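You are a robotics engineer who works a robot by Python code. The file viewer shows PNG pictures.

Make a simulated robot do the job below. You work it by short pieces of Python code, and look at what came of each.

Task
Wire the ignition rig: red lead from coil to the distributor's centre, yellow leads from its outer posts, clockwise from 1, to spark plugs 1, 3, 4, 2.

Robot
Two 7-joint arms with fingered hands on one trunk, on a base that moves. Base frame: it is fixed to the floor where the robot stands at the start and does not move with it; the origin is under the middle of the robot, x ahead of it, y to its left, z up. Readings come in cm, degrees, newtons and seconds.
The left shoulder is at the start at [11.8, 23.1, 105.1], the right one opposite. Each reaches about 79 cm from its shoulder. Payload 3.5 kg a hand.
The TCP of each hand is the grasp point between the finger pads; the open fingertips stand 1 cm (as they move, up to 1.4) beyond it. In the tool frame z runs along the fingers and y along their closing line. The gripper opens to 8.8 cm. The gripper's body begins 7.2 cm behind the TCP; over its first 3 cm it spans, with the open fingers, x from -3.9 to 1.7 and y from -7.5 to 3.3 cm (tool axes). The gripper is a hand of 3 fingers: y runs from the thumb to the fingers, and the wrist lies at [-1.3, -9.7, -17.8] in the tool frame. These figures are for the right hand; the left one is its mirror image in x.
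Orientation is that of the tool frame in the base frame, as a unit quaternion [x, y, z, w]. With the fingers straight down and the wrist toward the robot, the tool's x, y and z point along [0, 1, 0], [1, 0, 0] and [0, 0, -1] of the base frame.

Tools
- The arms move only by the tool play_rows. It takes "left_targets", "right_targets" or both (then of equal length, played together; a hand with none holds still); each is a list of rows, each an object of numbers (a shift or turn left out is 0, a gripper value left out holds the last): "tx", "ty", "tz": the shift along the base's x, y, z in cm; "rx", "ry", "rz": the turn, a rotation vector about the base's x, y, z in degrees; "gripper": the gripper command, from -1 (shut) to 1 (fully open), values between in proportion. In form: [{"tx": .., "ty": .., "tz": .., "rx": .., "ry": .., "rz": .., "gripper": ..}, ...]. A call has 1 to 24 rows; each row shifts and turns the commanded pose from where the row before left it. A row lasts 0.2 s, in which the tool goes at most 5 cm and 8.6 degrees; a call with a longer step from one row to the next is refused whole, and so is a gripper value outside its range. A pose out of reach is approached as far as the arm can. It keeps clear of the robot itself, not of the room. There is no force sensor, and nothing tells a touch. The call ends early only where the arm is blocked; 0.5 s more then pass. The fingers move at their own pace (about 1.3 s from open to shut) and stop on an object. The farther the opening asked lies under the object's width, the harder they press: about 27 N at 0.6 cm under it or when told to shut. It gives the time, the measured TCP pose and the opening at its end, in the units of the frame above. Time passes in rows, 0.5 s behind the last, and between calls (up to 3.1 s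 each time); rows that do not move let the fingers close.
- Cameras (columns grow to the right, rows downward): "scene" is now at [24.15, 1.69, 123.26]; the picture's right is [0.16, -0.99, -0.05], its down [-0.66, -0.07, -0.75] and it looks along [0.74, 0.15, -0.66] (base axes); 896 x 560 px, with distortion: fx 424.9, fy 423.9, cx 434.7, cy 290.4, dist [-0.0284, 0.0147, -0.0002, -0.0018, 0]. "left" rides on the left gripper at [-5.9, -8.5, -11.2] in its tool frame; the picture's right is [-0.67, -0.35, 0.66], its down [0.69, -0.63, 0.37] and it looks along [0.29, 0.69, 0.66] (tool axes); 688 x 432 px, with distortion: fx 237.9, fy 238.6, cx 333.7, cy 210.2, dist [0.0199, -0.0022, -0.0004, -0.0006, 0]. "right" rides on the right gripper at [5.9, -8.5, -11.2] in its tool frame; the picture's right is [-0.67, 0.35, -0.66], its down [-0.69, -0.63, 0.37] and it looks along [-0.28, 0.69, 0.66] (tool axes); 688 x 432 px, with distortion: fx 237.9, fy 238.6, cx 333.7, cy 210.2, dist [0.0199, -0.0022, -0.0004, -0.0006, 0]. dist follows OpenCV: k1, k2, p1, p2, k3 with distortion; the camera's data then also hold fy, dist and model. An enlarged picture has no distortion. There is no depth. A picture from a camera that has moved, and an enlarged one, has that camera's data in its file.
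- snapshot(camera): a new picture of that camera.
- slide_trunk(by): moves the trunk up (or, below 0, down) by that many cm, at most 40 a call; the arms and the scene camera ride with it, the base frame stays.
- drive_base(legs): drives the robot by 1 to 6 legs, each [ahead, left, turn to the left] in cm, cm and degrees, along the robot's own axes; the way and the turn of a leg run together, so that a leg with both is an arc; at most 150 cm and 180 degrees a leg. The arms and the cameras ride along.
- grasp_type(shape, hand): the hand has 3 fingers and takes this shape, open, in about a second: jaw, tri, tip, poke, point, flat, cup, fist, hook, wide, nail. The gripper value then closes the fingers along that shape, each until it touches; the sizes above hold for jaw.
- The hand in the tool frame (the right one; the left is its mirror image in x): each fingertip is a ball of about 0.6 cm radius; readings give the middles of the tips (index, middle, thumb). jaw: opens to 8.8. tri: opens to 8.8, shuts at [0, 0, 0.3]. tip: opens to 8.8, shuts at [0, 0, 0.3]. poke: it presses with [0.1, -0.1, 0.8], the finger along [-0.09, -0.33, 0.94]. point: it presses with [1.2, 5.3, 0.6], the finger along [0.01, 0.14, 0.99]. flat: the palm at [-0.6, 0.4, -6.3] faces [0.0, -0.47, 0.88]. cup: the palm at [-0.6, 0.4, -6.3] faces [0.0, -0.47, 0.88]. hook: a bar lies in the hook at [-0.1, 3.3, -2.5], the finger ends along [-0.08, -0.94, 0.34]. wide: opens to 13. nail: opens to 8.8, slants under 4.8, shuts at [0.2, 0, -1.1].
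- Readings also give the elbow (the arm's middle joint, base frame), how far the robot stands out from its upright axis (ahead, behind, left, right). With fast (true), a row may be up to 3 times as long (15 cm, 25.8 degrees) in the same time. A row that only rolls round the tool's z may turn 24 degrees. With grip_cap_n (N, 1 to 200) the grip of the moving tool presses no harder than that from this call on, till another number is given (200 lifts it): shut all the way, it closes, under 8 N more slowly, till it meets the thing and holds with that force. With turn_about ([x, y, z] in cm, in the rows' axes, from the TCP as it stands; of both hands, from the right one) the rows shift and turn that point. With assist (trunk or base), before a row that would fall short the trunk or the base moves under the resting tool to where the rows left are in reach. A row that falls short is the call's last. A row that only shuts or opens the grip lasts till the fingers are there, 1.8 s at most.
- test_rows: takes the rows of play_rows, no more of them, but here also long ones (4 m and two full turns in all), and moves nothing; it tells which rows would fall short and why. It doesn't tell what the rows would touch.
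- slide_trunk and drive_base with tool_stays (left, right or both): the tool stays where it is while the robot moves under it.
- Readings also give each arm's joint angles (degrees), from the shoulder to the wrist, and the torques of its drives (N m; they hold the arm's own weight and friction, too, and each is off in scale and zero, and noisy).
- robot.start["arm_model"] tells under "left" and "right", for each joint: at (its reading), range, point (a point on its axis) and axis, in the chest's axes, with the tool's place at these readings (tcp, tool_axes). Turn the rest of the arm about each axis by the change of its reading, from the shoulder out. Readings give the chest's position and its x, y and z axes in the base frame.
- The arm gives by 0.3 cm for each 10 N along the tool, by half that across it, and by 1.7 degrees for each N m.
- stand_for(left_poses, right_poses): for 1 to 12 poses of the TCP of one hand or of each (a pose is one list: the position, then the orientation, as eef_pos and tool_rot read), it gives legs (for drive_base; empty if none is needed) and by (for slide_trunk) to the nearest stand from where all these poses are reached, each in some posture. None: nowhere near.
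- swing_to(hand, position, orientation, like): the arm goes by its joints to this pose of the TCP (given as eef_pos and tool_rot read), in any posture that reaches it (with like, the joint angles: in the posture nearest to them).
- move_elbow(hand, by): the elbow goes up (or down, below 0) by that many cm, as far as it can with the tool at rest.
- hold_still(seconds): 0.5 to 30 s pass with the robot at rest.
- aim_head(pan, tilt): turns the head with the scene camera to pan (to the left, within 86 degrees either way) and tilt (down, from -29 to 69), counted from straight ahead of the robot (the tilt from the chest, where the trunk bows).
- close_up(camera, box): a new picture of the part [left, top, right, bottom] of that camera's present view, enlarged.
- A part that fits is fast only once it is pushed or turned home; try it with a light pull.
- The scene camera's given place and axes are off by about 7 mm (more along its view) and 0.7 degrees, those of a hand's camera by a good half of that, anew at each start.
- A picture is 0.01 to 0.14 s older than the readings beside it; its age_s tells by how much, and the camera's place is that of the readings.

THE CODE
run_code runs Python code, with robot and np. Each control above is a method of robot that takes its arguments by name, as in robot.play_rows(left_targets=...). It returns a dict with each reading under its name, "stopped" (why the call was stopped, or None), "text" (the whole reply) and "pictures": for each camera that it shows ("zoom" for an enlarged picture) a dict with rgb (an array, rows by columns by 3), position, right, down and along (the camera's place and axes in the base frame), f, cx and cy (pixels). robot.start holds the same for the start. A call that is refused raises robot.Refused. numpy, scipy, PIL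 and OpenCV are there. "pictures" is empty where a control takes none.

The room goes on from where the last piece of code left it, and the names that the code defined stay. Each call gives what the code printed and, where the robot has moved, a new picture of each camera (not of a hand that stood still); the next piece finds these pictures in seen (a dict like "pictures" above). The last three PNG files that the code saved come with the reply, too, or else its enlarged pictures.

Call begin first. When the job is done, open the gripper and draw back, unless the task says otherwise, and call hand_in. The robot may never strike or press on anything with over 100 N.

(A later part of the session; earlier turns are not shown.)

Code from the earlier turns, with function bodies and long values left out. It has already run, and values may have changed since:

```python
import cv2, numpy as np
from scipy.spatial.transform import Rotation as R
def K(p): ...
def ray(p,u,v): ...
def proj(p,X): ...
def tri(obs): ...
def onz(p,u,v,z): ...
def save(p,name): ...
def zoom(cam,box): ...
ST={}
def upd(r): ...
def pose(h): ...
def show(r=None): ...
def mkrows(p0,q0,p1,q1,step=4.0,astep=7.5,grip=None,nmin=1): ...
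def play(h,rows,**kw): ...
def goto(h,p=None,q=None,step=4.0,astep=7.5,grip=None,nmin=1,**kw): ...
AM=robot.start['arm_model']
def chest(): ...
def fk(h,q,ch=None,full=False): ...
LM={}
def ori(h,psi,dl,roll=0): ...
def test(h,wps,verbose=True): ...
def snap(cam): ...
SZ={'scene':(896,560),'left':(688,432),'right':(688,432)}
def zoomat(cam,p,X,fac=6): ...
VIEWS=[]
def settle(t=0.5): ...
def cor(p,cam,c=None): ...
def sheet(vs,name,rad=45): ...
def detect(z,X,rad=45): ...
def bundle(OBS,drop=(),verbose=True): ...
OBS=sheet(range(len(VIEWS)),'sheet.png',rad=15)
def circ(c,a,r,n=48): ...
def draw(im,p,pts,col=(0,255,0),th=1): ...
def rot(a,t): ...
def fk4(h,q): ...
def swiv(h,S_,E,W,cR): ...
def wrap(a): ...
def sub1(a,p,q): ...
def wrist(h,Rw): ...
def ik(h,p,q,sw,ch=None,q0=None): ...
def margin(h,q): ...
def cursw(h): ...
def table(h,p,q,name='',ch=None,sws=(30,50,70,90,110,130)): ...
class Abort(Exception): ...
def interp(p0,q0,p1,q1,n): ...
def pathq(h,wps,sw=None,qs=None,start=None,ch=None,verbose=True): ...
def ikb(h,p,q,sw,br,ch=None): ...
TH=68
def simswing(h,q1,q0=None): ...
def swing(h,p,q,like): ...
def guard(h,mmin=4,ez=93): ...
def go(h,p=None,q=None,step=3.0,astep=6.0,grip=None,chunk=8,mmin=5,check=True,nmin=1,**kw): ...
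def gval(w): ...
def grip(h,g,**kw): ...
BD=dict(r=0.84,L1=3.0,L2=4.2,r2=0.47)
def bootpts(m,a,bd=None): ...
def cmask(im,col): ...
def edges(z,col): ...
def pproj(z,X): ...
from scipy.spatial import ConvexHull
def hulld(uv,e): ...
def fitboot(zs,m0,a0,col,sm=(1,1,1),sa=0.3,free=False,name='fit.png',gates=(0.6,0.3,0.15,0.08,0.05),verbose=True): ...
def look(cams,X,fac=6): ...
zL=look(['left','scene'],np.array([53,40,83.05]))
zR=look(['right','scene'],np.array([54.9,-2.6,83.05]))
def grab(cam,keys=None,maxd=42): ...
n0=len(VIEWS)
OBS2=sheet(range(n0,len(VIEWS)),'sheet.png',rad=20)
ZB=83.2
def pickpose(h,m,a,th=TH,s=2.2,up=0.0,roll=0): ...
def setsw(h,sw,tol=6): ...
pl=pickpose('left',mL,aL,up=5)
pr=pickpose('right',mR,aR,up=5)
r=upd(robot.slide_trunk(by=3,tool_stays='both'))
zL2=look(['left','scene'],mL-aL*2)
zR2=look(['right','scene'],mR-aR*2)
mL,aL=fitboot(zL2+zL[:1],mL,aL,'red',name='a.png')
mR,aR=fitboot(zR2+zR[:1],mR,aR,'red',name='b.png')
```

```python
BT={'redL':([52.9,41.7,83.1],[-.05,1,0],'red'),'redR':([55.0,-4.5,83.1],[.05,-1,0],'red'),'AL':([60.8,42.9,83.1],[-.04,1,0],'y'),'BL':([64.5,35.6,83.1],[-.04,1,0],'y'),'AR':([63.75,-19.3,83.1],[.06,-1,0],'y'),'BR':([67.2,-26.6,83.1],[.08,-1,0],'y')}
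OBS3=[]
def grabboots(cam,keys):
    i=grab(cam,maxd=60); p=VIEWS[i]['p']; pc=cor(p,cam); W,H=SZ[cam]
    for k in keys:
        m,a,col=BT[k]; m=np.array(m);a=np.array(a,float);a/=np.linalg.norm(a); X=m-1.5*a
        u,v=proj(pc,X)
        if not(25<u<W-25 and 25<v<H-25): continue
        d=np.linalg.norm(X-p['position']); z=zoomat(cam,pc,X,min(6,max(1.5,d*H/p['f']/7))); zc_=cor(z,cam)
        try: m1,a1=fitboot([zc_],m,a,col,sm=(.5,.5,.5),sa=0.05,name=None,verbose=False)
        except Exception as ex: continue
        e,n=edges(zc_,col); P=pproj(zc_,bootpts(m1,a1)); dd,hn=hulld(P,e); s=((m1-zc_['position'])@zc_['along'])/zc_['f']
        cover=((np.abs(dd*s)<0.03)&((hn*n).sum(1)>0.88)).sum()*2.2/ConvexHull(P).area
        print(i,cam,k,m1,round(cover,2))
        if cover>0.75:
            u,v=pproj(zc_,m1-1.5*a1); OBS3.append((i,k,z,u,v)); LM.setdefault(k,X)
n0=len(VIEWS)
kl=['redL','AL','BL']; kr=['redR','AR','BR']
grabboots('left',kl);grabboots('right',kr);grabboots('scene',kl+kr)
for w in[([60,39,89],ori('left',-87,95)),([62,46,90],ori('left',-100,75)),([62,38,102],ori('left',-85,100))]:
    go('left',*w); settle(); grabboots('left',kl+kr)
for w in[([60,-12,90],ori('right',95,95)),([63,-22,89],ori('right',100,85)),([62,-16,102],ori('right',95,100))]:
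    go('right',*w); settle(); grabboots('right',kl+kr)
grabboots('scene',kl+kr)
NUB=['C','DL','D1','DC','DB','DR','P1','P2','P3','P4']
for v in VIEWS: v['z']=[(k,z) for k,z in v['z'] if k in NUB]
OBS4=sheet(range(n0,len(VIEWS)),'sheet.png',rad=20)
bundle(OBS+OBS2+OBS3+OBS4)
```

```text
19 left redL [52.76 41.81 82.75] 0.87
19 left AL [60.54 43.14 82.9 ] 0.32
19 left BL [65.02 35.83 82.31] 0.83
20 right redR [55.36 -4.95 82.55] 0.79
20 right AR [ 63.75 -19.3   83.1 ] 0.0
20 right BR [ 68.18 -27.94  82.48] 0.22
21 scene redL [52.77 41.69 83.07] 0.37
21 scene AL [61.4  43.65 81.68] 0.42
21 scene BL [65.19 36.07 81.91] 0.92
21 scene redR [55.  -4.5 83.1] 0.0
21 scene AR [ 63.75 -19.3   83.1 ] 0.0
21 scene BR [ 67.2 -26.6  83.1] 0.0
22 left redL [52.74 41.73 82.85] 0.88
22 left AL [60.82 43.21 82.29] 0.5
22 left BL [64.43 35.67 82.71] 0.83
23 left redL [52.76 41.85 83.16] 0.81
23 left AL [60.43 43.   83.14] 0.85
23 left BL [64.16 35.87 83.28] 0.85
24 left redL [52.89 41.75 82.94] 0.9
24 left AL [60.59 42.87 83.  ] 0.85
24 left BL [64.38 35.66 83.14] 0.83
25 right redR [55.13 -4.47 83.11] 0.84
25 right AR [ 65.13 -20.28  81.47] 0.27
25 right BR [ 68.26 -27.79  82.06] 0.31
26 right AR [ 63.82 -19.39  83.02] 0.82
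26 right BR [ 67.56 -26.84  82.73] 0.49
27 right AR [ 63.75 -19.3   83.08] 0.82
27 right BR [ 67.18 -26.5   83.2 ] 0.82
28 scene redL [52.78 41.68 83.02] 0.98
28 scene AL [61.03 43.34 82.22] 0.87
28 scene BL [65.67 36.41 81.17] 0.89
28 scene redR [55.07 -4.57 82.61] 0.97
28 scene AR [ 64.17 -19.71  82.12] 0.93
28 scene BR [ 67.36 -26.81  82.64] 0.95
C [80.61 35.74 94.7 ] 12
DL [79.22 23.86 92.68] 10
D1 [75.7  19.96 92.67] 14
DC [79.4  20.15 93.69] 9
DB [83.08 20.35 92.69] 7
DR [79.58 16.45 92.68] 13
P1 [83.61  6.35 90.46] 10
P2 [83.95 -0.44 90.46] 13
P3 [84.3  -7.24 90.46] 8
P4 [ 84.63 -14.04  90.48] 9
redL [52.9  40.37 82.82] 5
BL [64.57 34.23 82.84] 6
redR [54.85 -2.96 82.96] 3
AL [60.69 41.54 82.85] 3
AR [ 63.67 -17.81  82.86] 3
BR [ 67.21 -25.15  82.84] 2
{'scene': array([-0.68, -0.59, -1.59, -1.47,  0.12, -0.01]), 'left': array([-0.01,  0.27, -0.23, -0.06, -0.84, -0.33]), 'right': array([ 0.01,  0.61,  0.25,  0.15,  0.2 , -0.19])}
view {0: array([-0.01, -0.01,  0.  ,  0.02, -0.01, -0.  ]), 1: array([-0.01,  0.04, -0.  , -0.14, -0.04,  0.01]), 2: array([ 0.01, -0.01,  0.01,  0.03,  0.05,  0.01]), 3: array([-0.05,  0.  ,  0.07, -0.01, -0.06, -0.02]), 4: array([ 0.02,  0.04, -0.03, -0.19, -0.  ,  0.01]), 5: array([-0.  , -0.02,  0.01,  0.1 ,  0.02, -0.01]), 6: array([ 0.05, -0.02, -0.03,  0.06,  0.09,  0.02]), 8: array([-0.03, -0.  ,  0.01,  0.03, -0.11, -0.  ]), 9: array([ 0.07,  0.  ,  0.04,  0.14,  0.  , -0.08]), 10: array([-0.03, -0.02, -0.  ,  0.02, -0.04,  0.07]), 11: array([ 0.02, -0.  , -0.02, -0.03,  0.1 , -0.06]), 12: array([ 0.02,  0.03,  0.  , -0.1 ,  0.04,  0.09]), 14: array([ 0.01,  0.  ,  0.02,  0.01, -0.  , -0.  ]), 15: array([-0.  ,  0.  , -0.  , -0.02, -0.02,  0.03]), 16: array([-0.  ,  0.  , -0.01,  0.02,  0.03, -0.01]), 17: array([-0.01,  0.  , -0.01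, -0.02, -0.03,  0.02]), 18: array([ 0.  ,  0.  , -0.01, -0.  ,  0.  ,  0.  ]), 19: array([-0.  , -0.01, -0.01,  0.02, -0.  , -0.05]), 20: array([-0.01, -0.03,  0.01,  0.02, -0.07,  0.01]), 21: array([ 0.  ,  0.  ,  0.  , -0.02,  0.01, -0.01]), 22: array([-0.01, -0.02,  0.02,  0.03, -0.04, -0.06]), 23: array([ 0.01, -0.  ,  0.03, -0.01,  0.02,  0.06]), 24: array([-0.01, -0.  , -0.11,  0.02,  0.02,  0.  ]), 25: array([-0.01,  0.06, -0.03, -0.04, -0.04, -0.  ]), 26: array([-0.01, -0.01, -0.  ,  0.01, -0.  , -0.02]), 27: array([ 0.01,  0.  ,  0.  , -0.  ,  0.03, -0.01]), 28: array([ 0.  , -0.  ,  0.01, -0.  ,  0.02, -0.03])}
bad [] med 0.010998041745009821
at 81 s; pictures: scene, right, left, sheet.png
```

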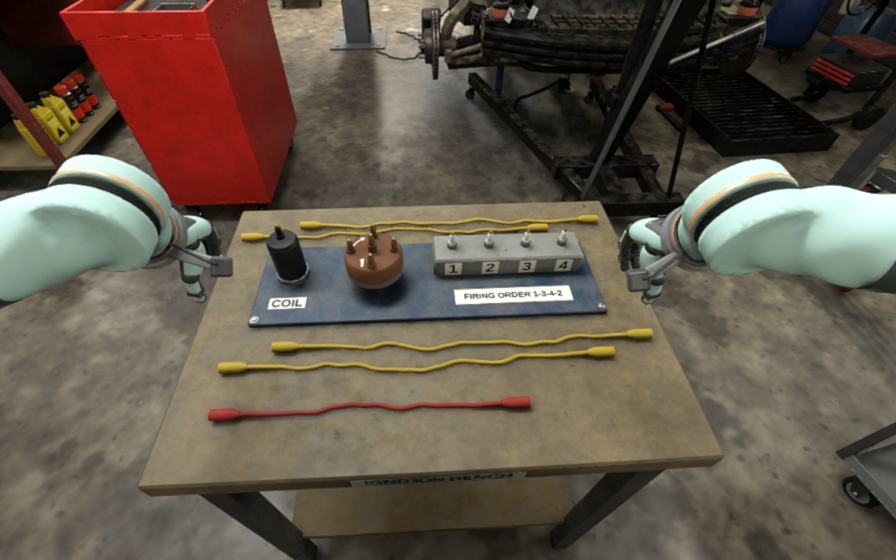

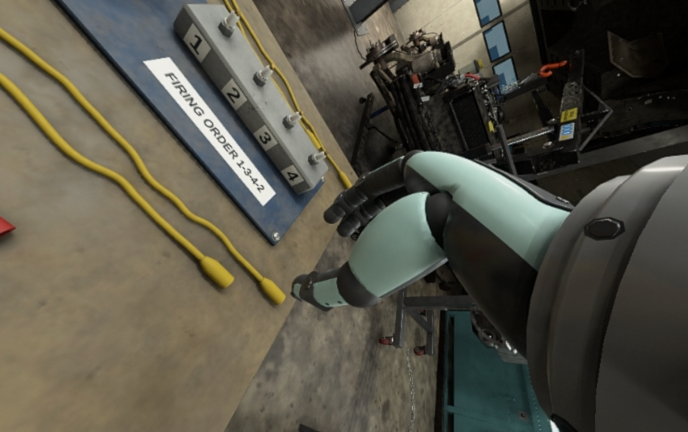

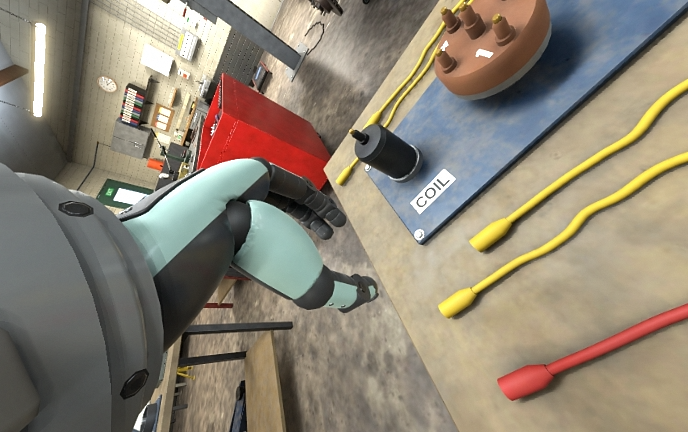

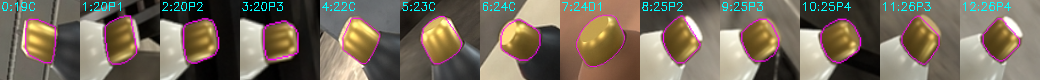

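```python
ZB=82.85
BL_={k:LM.pop(k) for k in list(LM) if k not in NUB}
def fine(h,p,q=None,tol=0.08,n=3):
    for i in range(n):
        settle(); p0,q0=pose(h); qq=q0 if q is None else q
        if np.linalg.norm(p0-p)<tol and np.degrees((qq*q0.inv()).magnitude())<0.5: break
        go(h,p,qq,step=1.0,astep=3,check=False)
    settle(); return pose(h)[0]-p
aL=np.array([-0.055,1,0]);aL/=np.linalg.norm(aL); aR=np.array([0.055,-1,0]);aR/=np.linalg.norm(aR)
mL=BL_['redL']+1.5*aL; mR=BL_['redR']+1.5*aR
go('left',[55,39.5,92],ori('left',-87,102)); go('left',*pickpose('left',mL,aL,up=2.5)); print(fine('left',*pickpose('left',mL,aL,up=2.5)))
go('right',[57,-5,93],ori('right',93,102)); go('right',*pickpose('right',mR,aR,up=2.5)); print(fine('right',*pickpose('right',mR,aR,up=2.5)))
for h,m,a in(('left',mL,aL),('right',mR,aR)):
    go(h,*pickpose(h,m,a,up=0.05),step=0.8); settle(); print(pose(h)[0]-pickpose(h,m,a)[0])
show()
z1=look(['left'],mL-2*aL,3)[0]; z2=look(['right'],mR-2*aR,3)[0]; save(np.hstack([z1['rgb'],z2['rgb']]),'a.png')
```

```text
[ 0.03 -0.09  0.04]
[-0.01 -0.03  0.01]
[-0.07 -0.35  0.14]
[ 0.21 -0.06  0.2 ]
left [52.87 39.34 83.23] x [-0.05  0.92  0.38] y [1.   0.05 0.01] z [-0.01  0.38 -0.93] w 4.19 q [31.7, 65.8, -58.9, 128.6, 44.6, -105.4, 101.2] elb [30.84, 58.36, 106.8]
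right [55.03 -2.32 83.3 ] x [-0.05  0.93 -0.37] y [ 1.    0.05 -0.  ] z [ 0.02 -0.37 -0.93] w 4.08 q [69.3, 36.8, -91.7, 116.1, 67.5, -121.4, 132.1] elb [46.18, -24.56, 109.22]
t 95.3 base [14.12, 9.16, 0.3] chest [14.17, 9.03, 118.95] trunk [-26.5, 18.9] out [46.5, 25.9, 55.8, 40.3]
at 95 s; pictures: scene, right, left, a.png
```

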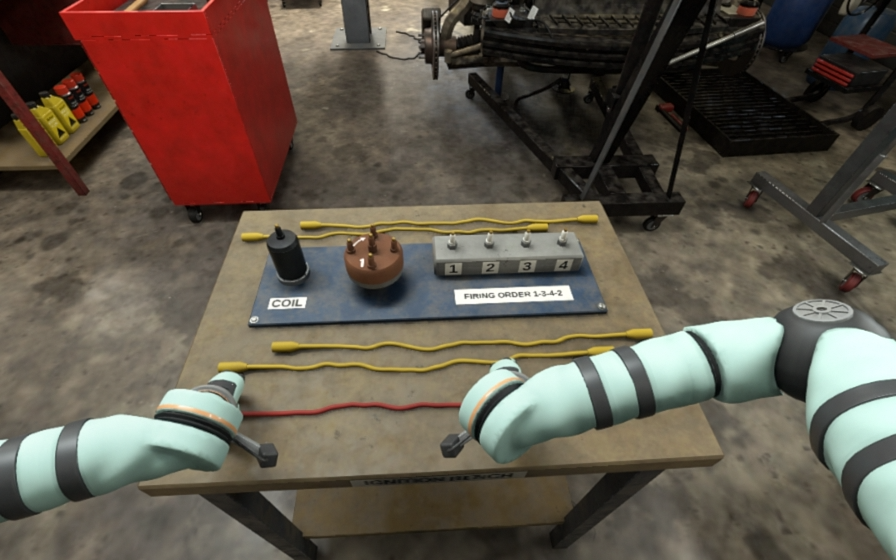

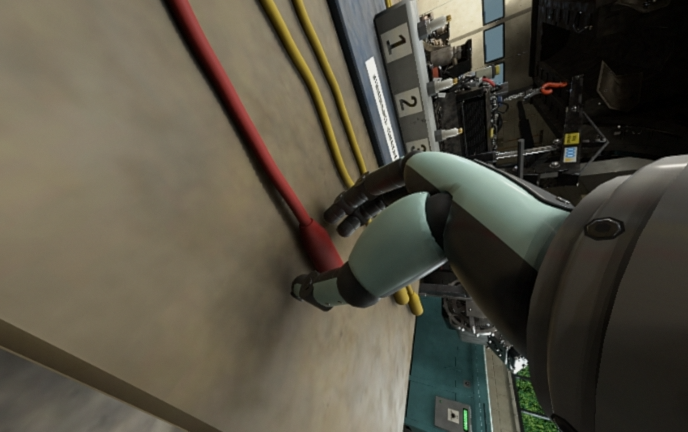

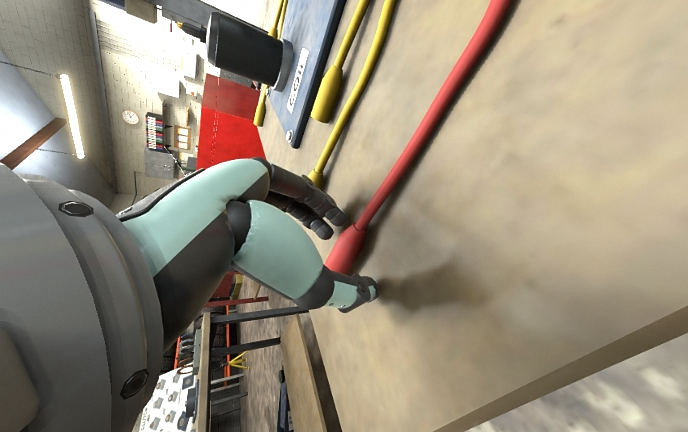

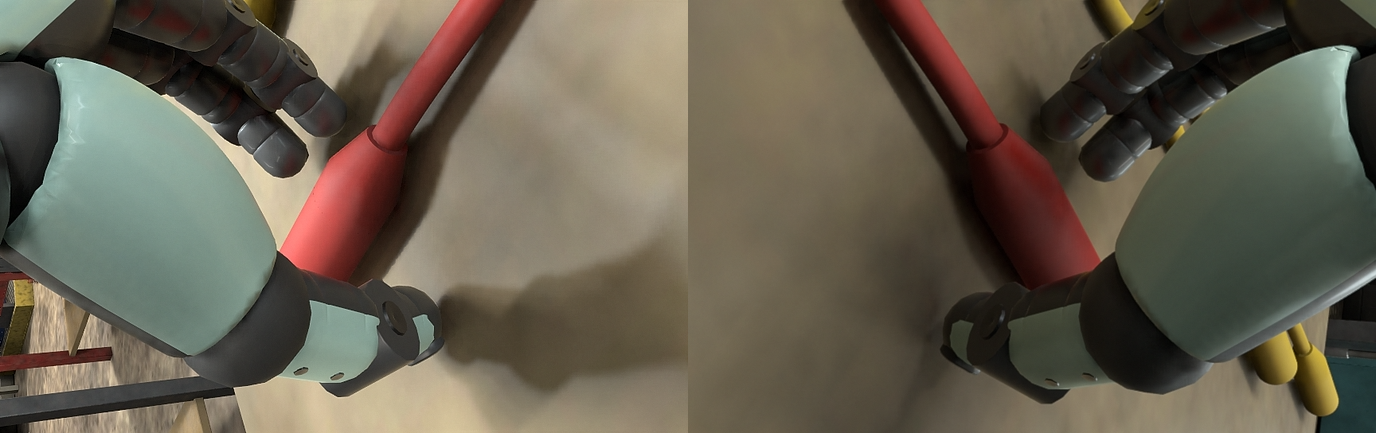

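```python
def both(rl,rr,**kw):
    r=upd(robot.play_rows(left_targets=rl,right_targets=rr,**kw))
    if r['stopped']: raise Abort(r['stopped'])
    return r
both([dict(gripper=-1)],[dict(gripper=-1)]); settle(1.0)
for h in AM: print(h,ST[h+'_gripper_width'],ST[h+'_fingertips'],pose(h)[0])
both([dict(tz=0.7,ty=-0.2)]*4,[dict(tz=0.7,ty=0.2)]*4); settle()
for h in AM: print(h,ST[h+'_gripper_width'],ST[h+'_fingertips'],pose(h)[0])
z1=look(['left'],pose('left')[0],4)[0]; z2=look(['right'],pose('right')[0],4)[0]; save(np.hstack([z1['rgb'],z2['rgb']]),'a.png')
```

```text
left 0.95 [[-0.57, 1.13, 0.29], [0.89, 1.01, 0.32], [0.0, -1.19, 0.25]] [52.86 39.38 83.31]
right 0.85 [[0.45, 1.12, 0.42], [-0.9, 0.96, 0.32], [0.0, -1.19, 0.26]] [55.   -2.27 83.35]
left 0.99 [[-0.34, 1.08, 0.33], [0.83, 0.87, 0.26], [-0.2, -1.17, 0.16]] [52.92 38.81 86.03]
right 0.85 [[0.71, 1.1, 0.43], [-0.9, 0.96, 0.32], [0.09, -1.2, 0.29]] [55.   -1.5  86.01]
at 100 s; pictures: scene, right, left, a.png
```

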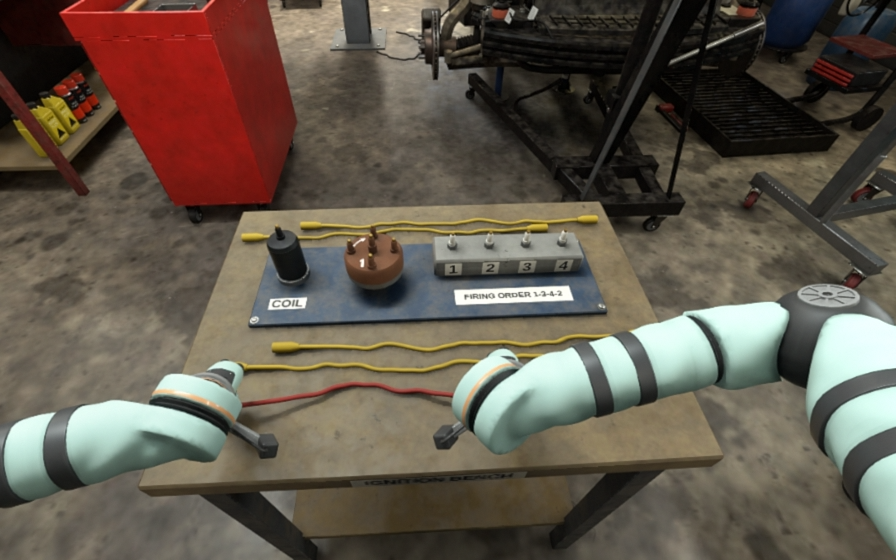

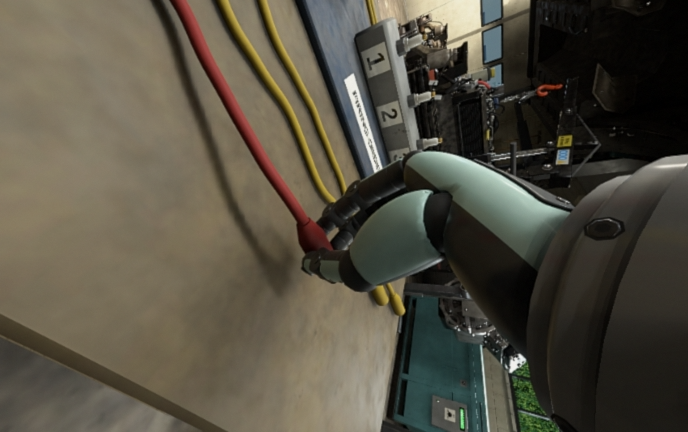

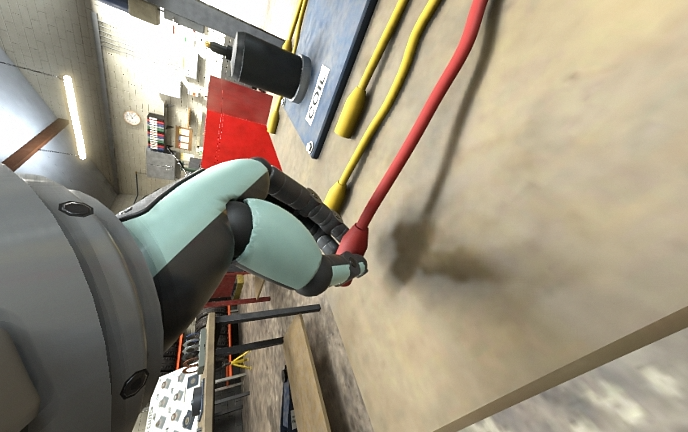

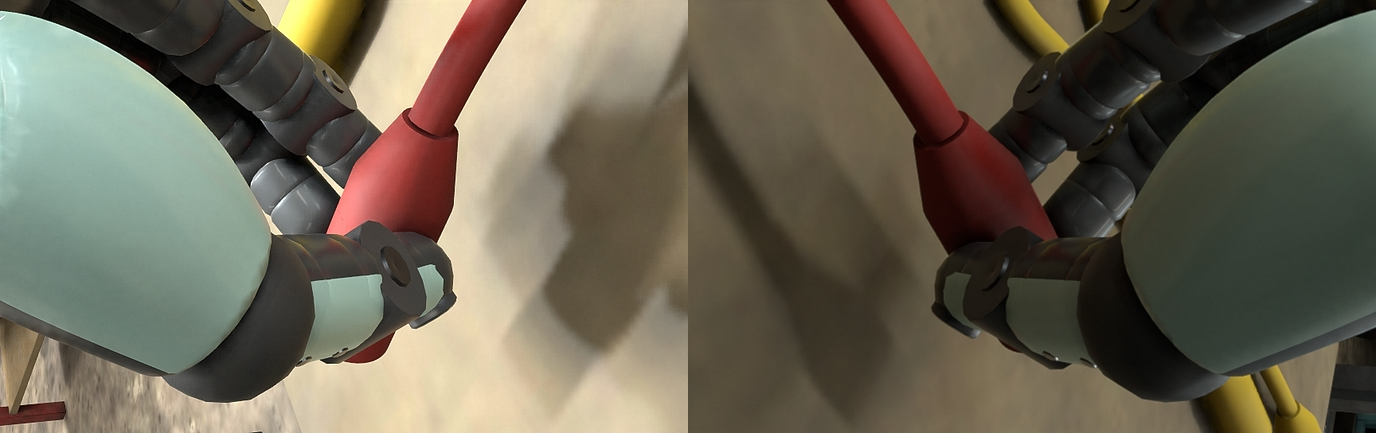

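```python
def atool(h,th=TH): return np.array([(-1 if h=='right' else 1)*np.sin(np.radians(th)),0,np.cos(np.radians(th))])
GR={h:(atool(h)*2.2+np.array([0,0,0.3]),atool(h)) for h in AM}
def held(h):
    p,q=pose(h); return p+q.apply(GR[h][0]),q.apply(GR[h][1])
def measure(h,cams,col,name='fit.png',sm=(.5,.5,.5),sa=0.2,store=True,gates=(0.5,0.3,0.15,0.08,0.05)):
    m,a=held(h); zs=look(cams,m-2*a)
    m,a=fitboot(zs,m,a,col,sm=sm,sa=sa,name=name,gates=gates)
    p,q=pose(h); g=(q.inv().apply(m-p),q.inv().apply(a))
    c=g[0]-g[1]*(g[0]@g[1]); print(h,'in tool: mouth',g[0],'axis',np.round(g[1],3).tolist(),'s',round(g[0]@g[1],2),'nearest',c,'theta',round(np.degrees(np.arccos(g[1][2]))))
    if store: GR[h]=g
    return m,a,zs
_=measure('left',['left'],'red','a.png'); _=measure('right',['right'],'red','b.png')
```

```text
mouth [52.28 40.88 85.37] axis [-0.181, 0.983, -0.012] n [147] 
left in tool: mouth [ 1.69 -0.54  1.4 ] axis [0.913, -0.133, 0.386] s 2.15 nearest [-0.28 -0.25  0.57] theta 67
mouth [55.14 -3.79 85.18] axis [0.055, -0.998, -0.02] n [117] 
right in tool: mouth [-1.82  0.02  1.63] axis [-0.921, 0.001, 0.39] s 2.31 nearest [0.31 0.01 0.72] theta 67
at 100 s; pictures: a.png, b.png
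```

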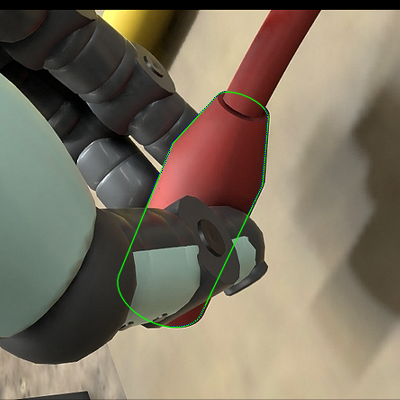

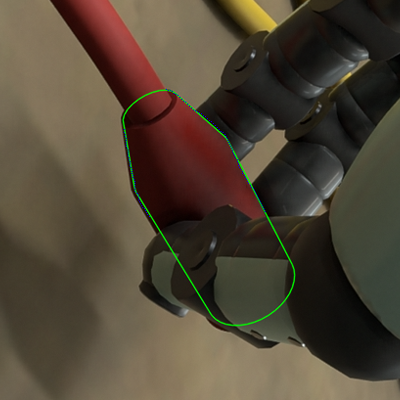

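```python
both([dict(tz=-0.62,ty=0.2)]*4,[dict(tz=-0.62,ty=-0.2)]*4); settle()
both([dict(gripper=gval(3.4))],[dict(gripper=gval(3.4))]); settle(1.0)
both([dict(tz=0.6)],[dict(tz=0.6)]); settle()
TH=76
for h,m,a in(('left',mL,aL),('right',mR,aR)):
    P_,Q_=pickpose(h,m,a,th=TH,s=2.1,up=0.7); go(h,P_,Q_,step=1,astep=3); print(fine(h,P_,Q_))
for i in range(7):
    both([dict(tz=-0.2)],[dict(tz=-0.2)]); settle()
    print(i,*[(pose(h)[0],ST[h+'_gripper_width'],ST[h+'_joint torques'][:4]) for h in AM])
```

```text
[-0.18 -0.11  0.05]
[-0.1  -0.03  0.  ]
0 (array([52.75, 39.64, 83.72]), 3.38, [6.96, 7.18, 4.25, 2.78]) (array([54.7 , -2.39, 83.73]), 3.25, [10.59, 3.96, 3.05, 2.01])
1 (array([52.85, 39.67, 83.5 ]), 3.38, [7.2, 6.98, 4.15, 2.85]) (array([54.74, -2.46, 83.44]), 3.25, [10.63, 3.91, 3.06, 1.96])
2 (array([52.81, 39.55, 83.34]), 3.38, [6.74, 7.04, 4.11, 2.83]) (array([54.86, -2.29, 83.34]), 3.25, [10.63, 3.98, 3.05, 1.99])
3 (array([52.84, 39.67, 83.17]), 3.4, [6.36, 6.73, 3.94, 2.66]) (array([54.8 , -2.18, 83.14]), 3.25, [10.27, 3.97, 2.64, 1.76])
4 (array([52.88, 39.62, 83.14]), 3.42, [5.09, 6.15, 2.68, 2.62]) (array([54.85, -2.27, 83.1 ]), 3.3, [8.56, 2.07, 2.17, 1.67])
5 (array([52.88, 39.66, 83.11]), 3.46, [4.25, 6.06, 1.62, 2.48]) (array([54.88, -2.26, 83.05]), 3.39, [7.48, 2.88, 1.27, 1.17])
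6 (array([52.9 , 39.63, 83.09]), 3.46, [2.25, 5.92, 0.19, 1.6]) (array([54.89, -2.25, 83.08]), 3.25, [6.17, 3.15, 0.43, 0.65])
at 122 s; pictures: scene, right, left
```

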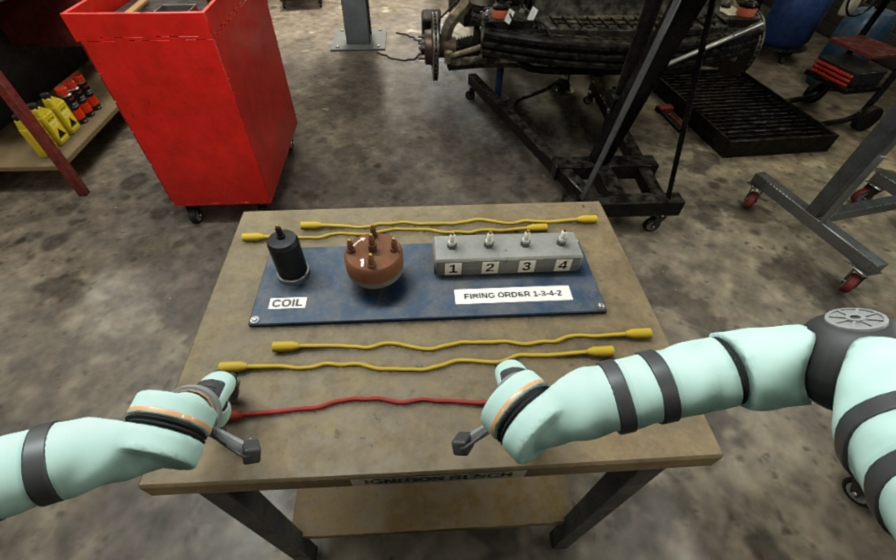

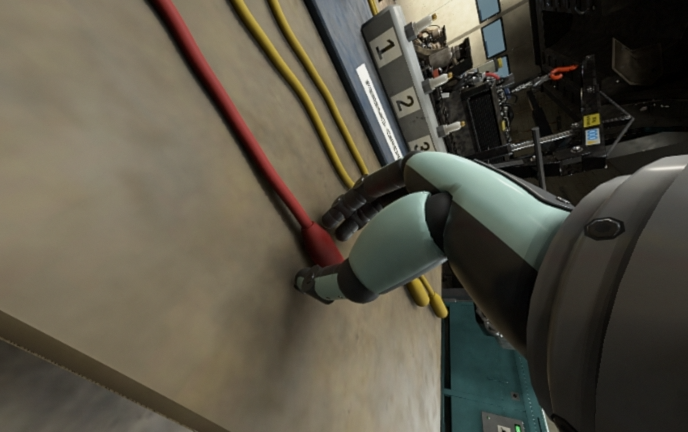

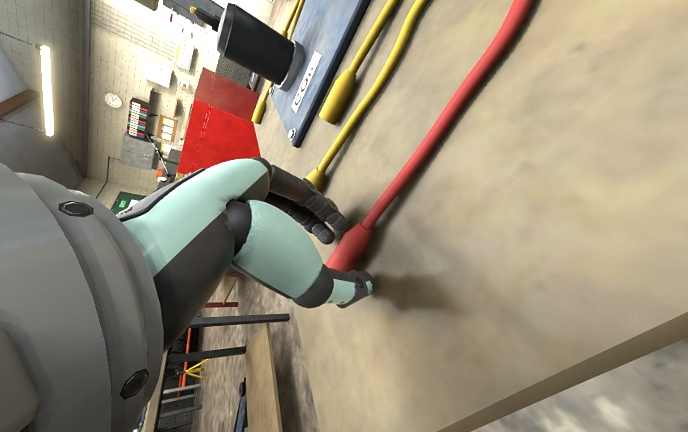

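```python
def jac(h):
    q=np.array(ST[h+'_joint angles'],float); P,M=fk(h,q); J=np.zeros((6,7))
    for i in range(7):
        d=q.copy(); d[i]+=0.01; P2_,M2=fk(h,d); J[:3,i]=(P2_-P)/100/np.radians(0.01); J[3:,i]=R.from_matrix(M2@M.T).as_rotvec()/np.radians(0.01)
    return J
def tq(h): return np.array(ST[h+'_joint torques'],float)
def force(h,t0):
    J=jac(h)[:3]; w=np.array([1,1,1,1,3,3,3.]); A=J.T*w[:,None]
    return np.linalg.solve(A.T@A+1e-3*np.eye(3),A.T@(-(tq(h)-t0)*w))
tb={h:tq(h) for h in AM}
both([dict(tz=0.25)],[dict(tz=0.25)]); settle(); print([force(h,tb[h]) for h in AM])
both([dict(gripper=-1)],[dict(gripper=-1)]); settle(1.0)
for h in AM: print(h,ST[h+'_gripper_width'],ST[h+'_fingertips'],pose(h)[0],force(h,tb[h]))
both([dict(tz=0.8,ty=-0.2)]*4,[dict(tz=0.8,ty=0.2)]*4); settle()
for h in AM: print(h,ST[h+'_gripper_width'],ST[h+'_fingertips'],pose(h)[0],force(h,tb[h]))
GR={h:(atool(h,TH)*2.2+np.array([0,0,0.3]),atool(h,TH)) for h in AM}
_=measure('left',['left'],'red','a.png'); _=measure('right',['right'],'red','b.png')
```

```text
[array([-2.21,  1.47, -3.82]), array([-2.37, -2.38, -3.69])]
left 0.77 [[-0.62, 0.84, 0.41], [0.79, 0.82, 0.3], [0.06, -1.34, 0.16]] [52.93 39.69 83.2 ] [ 0.36 -0.93 -2.84]
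right 0.85 [[0.51, 1.16, 0.35], [-1.01, 1.14, 0.27], [-0.01, -1.12, 0.18]] [54.93 -2.29 83.32] [ 1.62  2.24 -2.82]
left 0.0 [[-0.5, -0.34, 0.18], [0.92, 0.12, 0.21], [0.2, 0.05, -0.03]] [52.84 38.83 85.99] [ -2.72  -0.15 -11.34]
right 0.81 [[0.32, 1.21, 0.43], [-0.85, 1.04, 0.29], [0.07, -1.15, 0.34]] [54.81 -1.61 85.94] [-2.77 -1.69 -9.68]
mouth [52.72 41.1  85.71] axis [-0.055, 0.998, 0.004] n [0] 
left in tool: mouth [2.13 0.   0.83] axis [0.97, 0.0, 0.242] s 2.27 nearest [-0.07  0.    0.28] theta 76
mouth [54.91 -4.02 85.59] axis [0.003, -1.0, -0.028] n [117] 
right in tool: mouth [-2.26 -0.03  0.94] axis [-0.961, -0.053, 0.273] s 2.42 nearest [0.07 0.09 0.28] theta 74
at 128 s; pictures: scene, right, left, a.png, b.png
```

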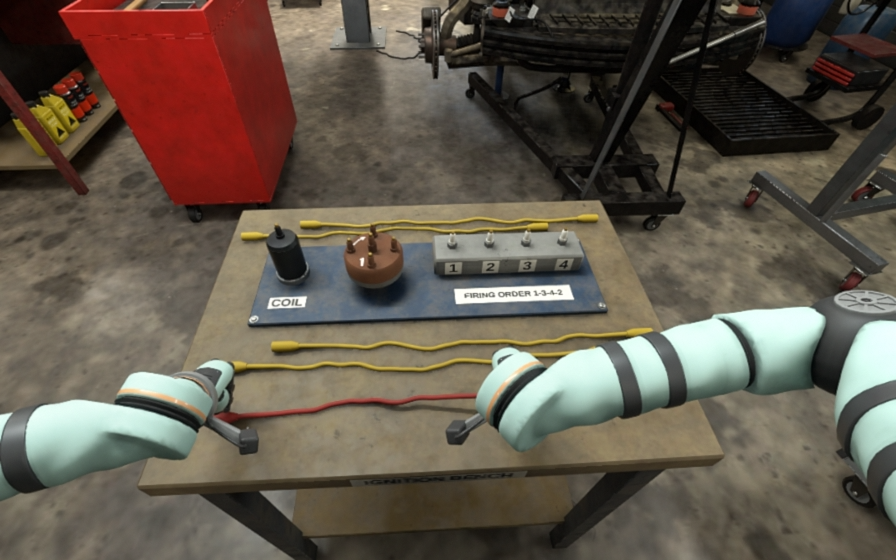

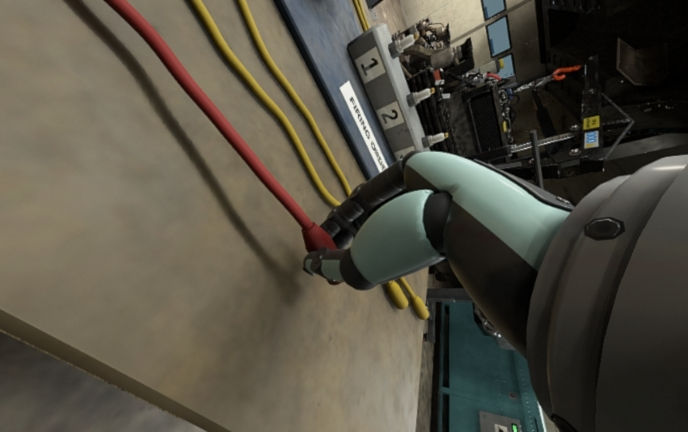

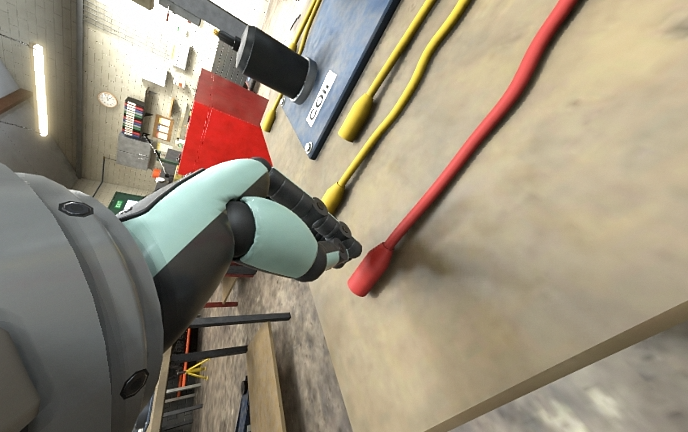

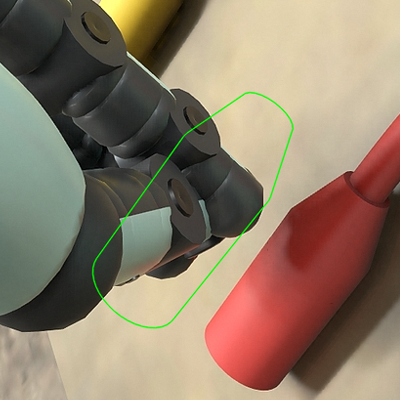

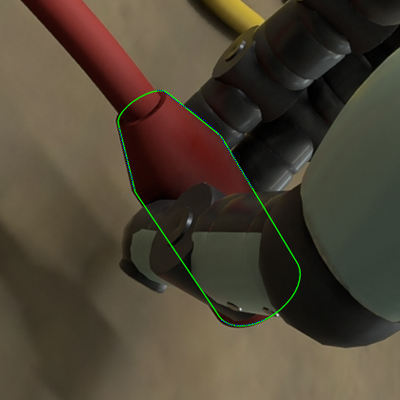

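```python
go('right',pose('right')[0]+[0,-0.3,-2.0],step=1)
grip('left',gval(1.5))
go('left',[56,39,94],ori('left',-87,98)); go('left',[58,34,106],ori('left',-80,100)); settle()
ims=[]
def side(tag):
    settle(1.0); p=cor(snap('scene'),'scene'); P_,Q_=pose('left'); z=cor(zoomat('scene',p,P_+Q_.apply([0,0,-3]),3.2),'scene'); im=z['rgb'].copy()
    for t in ST['left_fingertips']:
        draw(im,z,circ(P_+Q_.apply(t),P_-z['position'],0.6))
    draw(im,z,circ(P_,Q_.apply([1,0,0]),0.835),(255,0,0))
    cv2.putText(im,tag+' '+str(ST['left_gripper_width']),(170,30),0,0.9,(0,255,255),2); ims.append(im[:,150:750]); print(tag,ST['left_gripper_width'],ST['left_fingertips'])
side('jaw')
for sh in('tri','tip','nail'):
    upd(robot.grasp_type(shape=sh,hand='left')); grip('left',gval(1.6)); side(sh)
save(np.vstack([np.hstack(ims[:2]),np.hstack(ims[2:])]),'a.png'); print(ST['right_gripper_width'])
```

```text
jaw 1.29 [[-0.64, 1.33, 0.39], [0.95, 1.37, 0.24], [0.01, -1.39, 0.33]]
tri 1.5 [[-0.72, 1.41, 0.29], [0.69, 1.39, 0.29], [0.02, -1.33, 0.32]]
tip 1.75 [[0.04, 1.5, 0.24], [0.82, -0.32, -4.0], [0.05, -1.43, 0.21]]
nail 1.61 [[-0.16, 1.44, -0.99], [0.71, -0.25, -3.9], [-0.21, -1.34, -1.15]]
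0.87
at 146 s; pictures: scene, right, left, a.png
```

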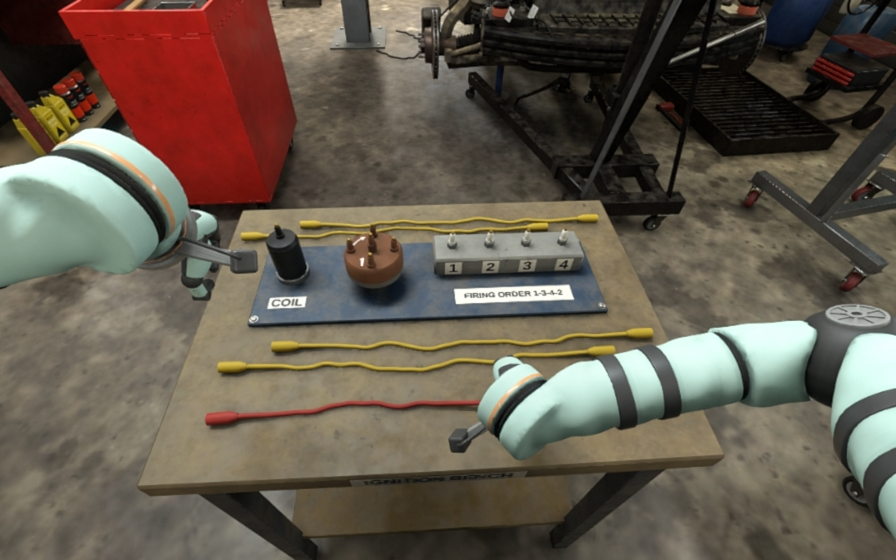

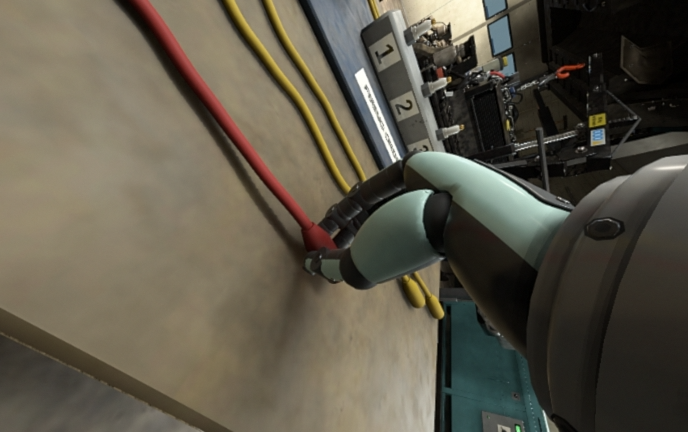

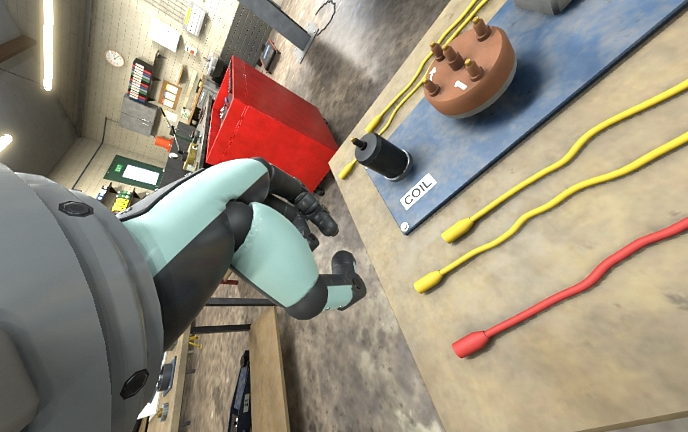

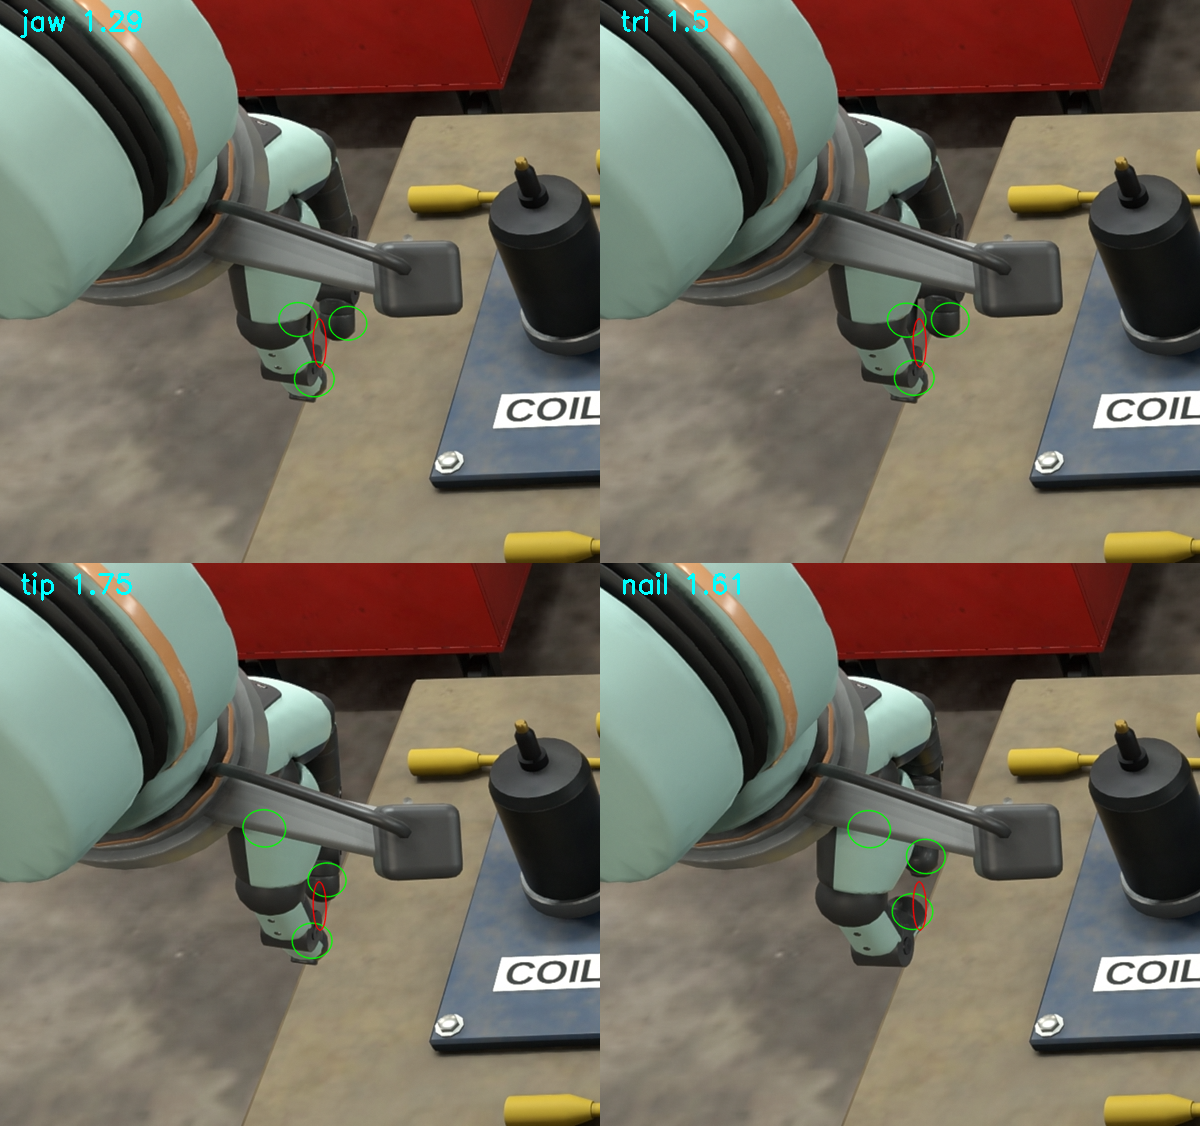

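```python
cp=cor(snap('scene'),'scene')['position']; Pt=np.array([64,22,112.]); v=(Pt-cp)/np.linalg.norm(Pt-cp)
best=[]
for an in range(0,360,15):
    e=np.cross(v,[0,0,1]);e/=np.linalg.norm(e);f=np.cross(v,e); z=np.cos(np.radians(an))*e+np.sin(np.radians(an))*f
    q=R.from_matrix(np.stack([v,np.cross(z,v),z],1)); c=pathq('left',[(Pt,q)],verbose=False)
    if c['m']>8: print(an,z,round(c['m']),round(c['jump']),round(c['ez']),c['q']); best.append((c['m']-c['jump'],q))
q=max(best,key=lambda b:b[0])[1]
go('left',Pt,q); show()
ims=[]
side('nail')
for sh in('tip','tri','jaw'):
    upd(robot.grasp_type(shape=sh,hand='left')); grip('left',gval(1.6)); side(sh)
save(np.vstack([np.hstack(ims[:2]),np.hstack(ims[2:])]),'a.png'); print(ST['right_gripper_width'])
```

```text
15 [ 0.16 -0.97 -0.21] 9 23 112 [ 44.98  69.24 -50.3  107.49  37.53  32.75  59.01]
left [ 64.06  22.11 111.94] x [ 0.77  0.26 -0.59] y [ 0.62 -0.07  0.78] z [ 0.16 -0.96 -0.21] w 1.61 q [24.2, 35.2, -5.7, 107.0, 131.8, -38.9, -18.6] elb [30.8, 48.95, 96.47]
right [54.82 -1.81 83.74] x [-0.05  0.97 -0.25] y [1.   0.06 0.  ] z [ 0.01 -0.25 -0.97] w 0.84 q [67.6, 40.7, -89.3, 119.6, 61.9, -113.4, 130.0] elb [45.47, -26.93, 109.7]
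t 150.7 base [14.12, 9.16, 0.3] chest [14.15, 9.06, 118.99] trunk [-26.5, 18.9] out [53.2, 25.9, 47.3, 42.5]
nail 1.61 [[-0.16, 1.44, -0.99], [0.66, -0.31, -3.96], [-0.21, -1.34, -1.15]]
tip 1.57 [[0.0, 1.33, 0.35], [0.65, -0.3, -4.02], [-0.02, -1.42, 0.22]]
tri 1.59 [[-0.7, 1.37, 0.29], [0.69, 1.39, 0.36], [-0.04, -1.52, 0.26]]
jaw 1.51 [[-0.48, 1.42, 0.37], [0.93, 1.4, 0.38], [0.0, -1.54, 0.31]]
0.91
at 163 s; pictures: scene, left, a.png
```

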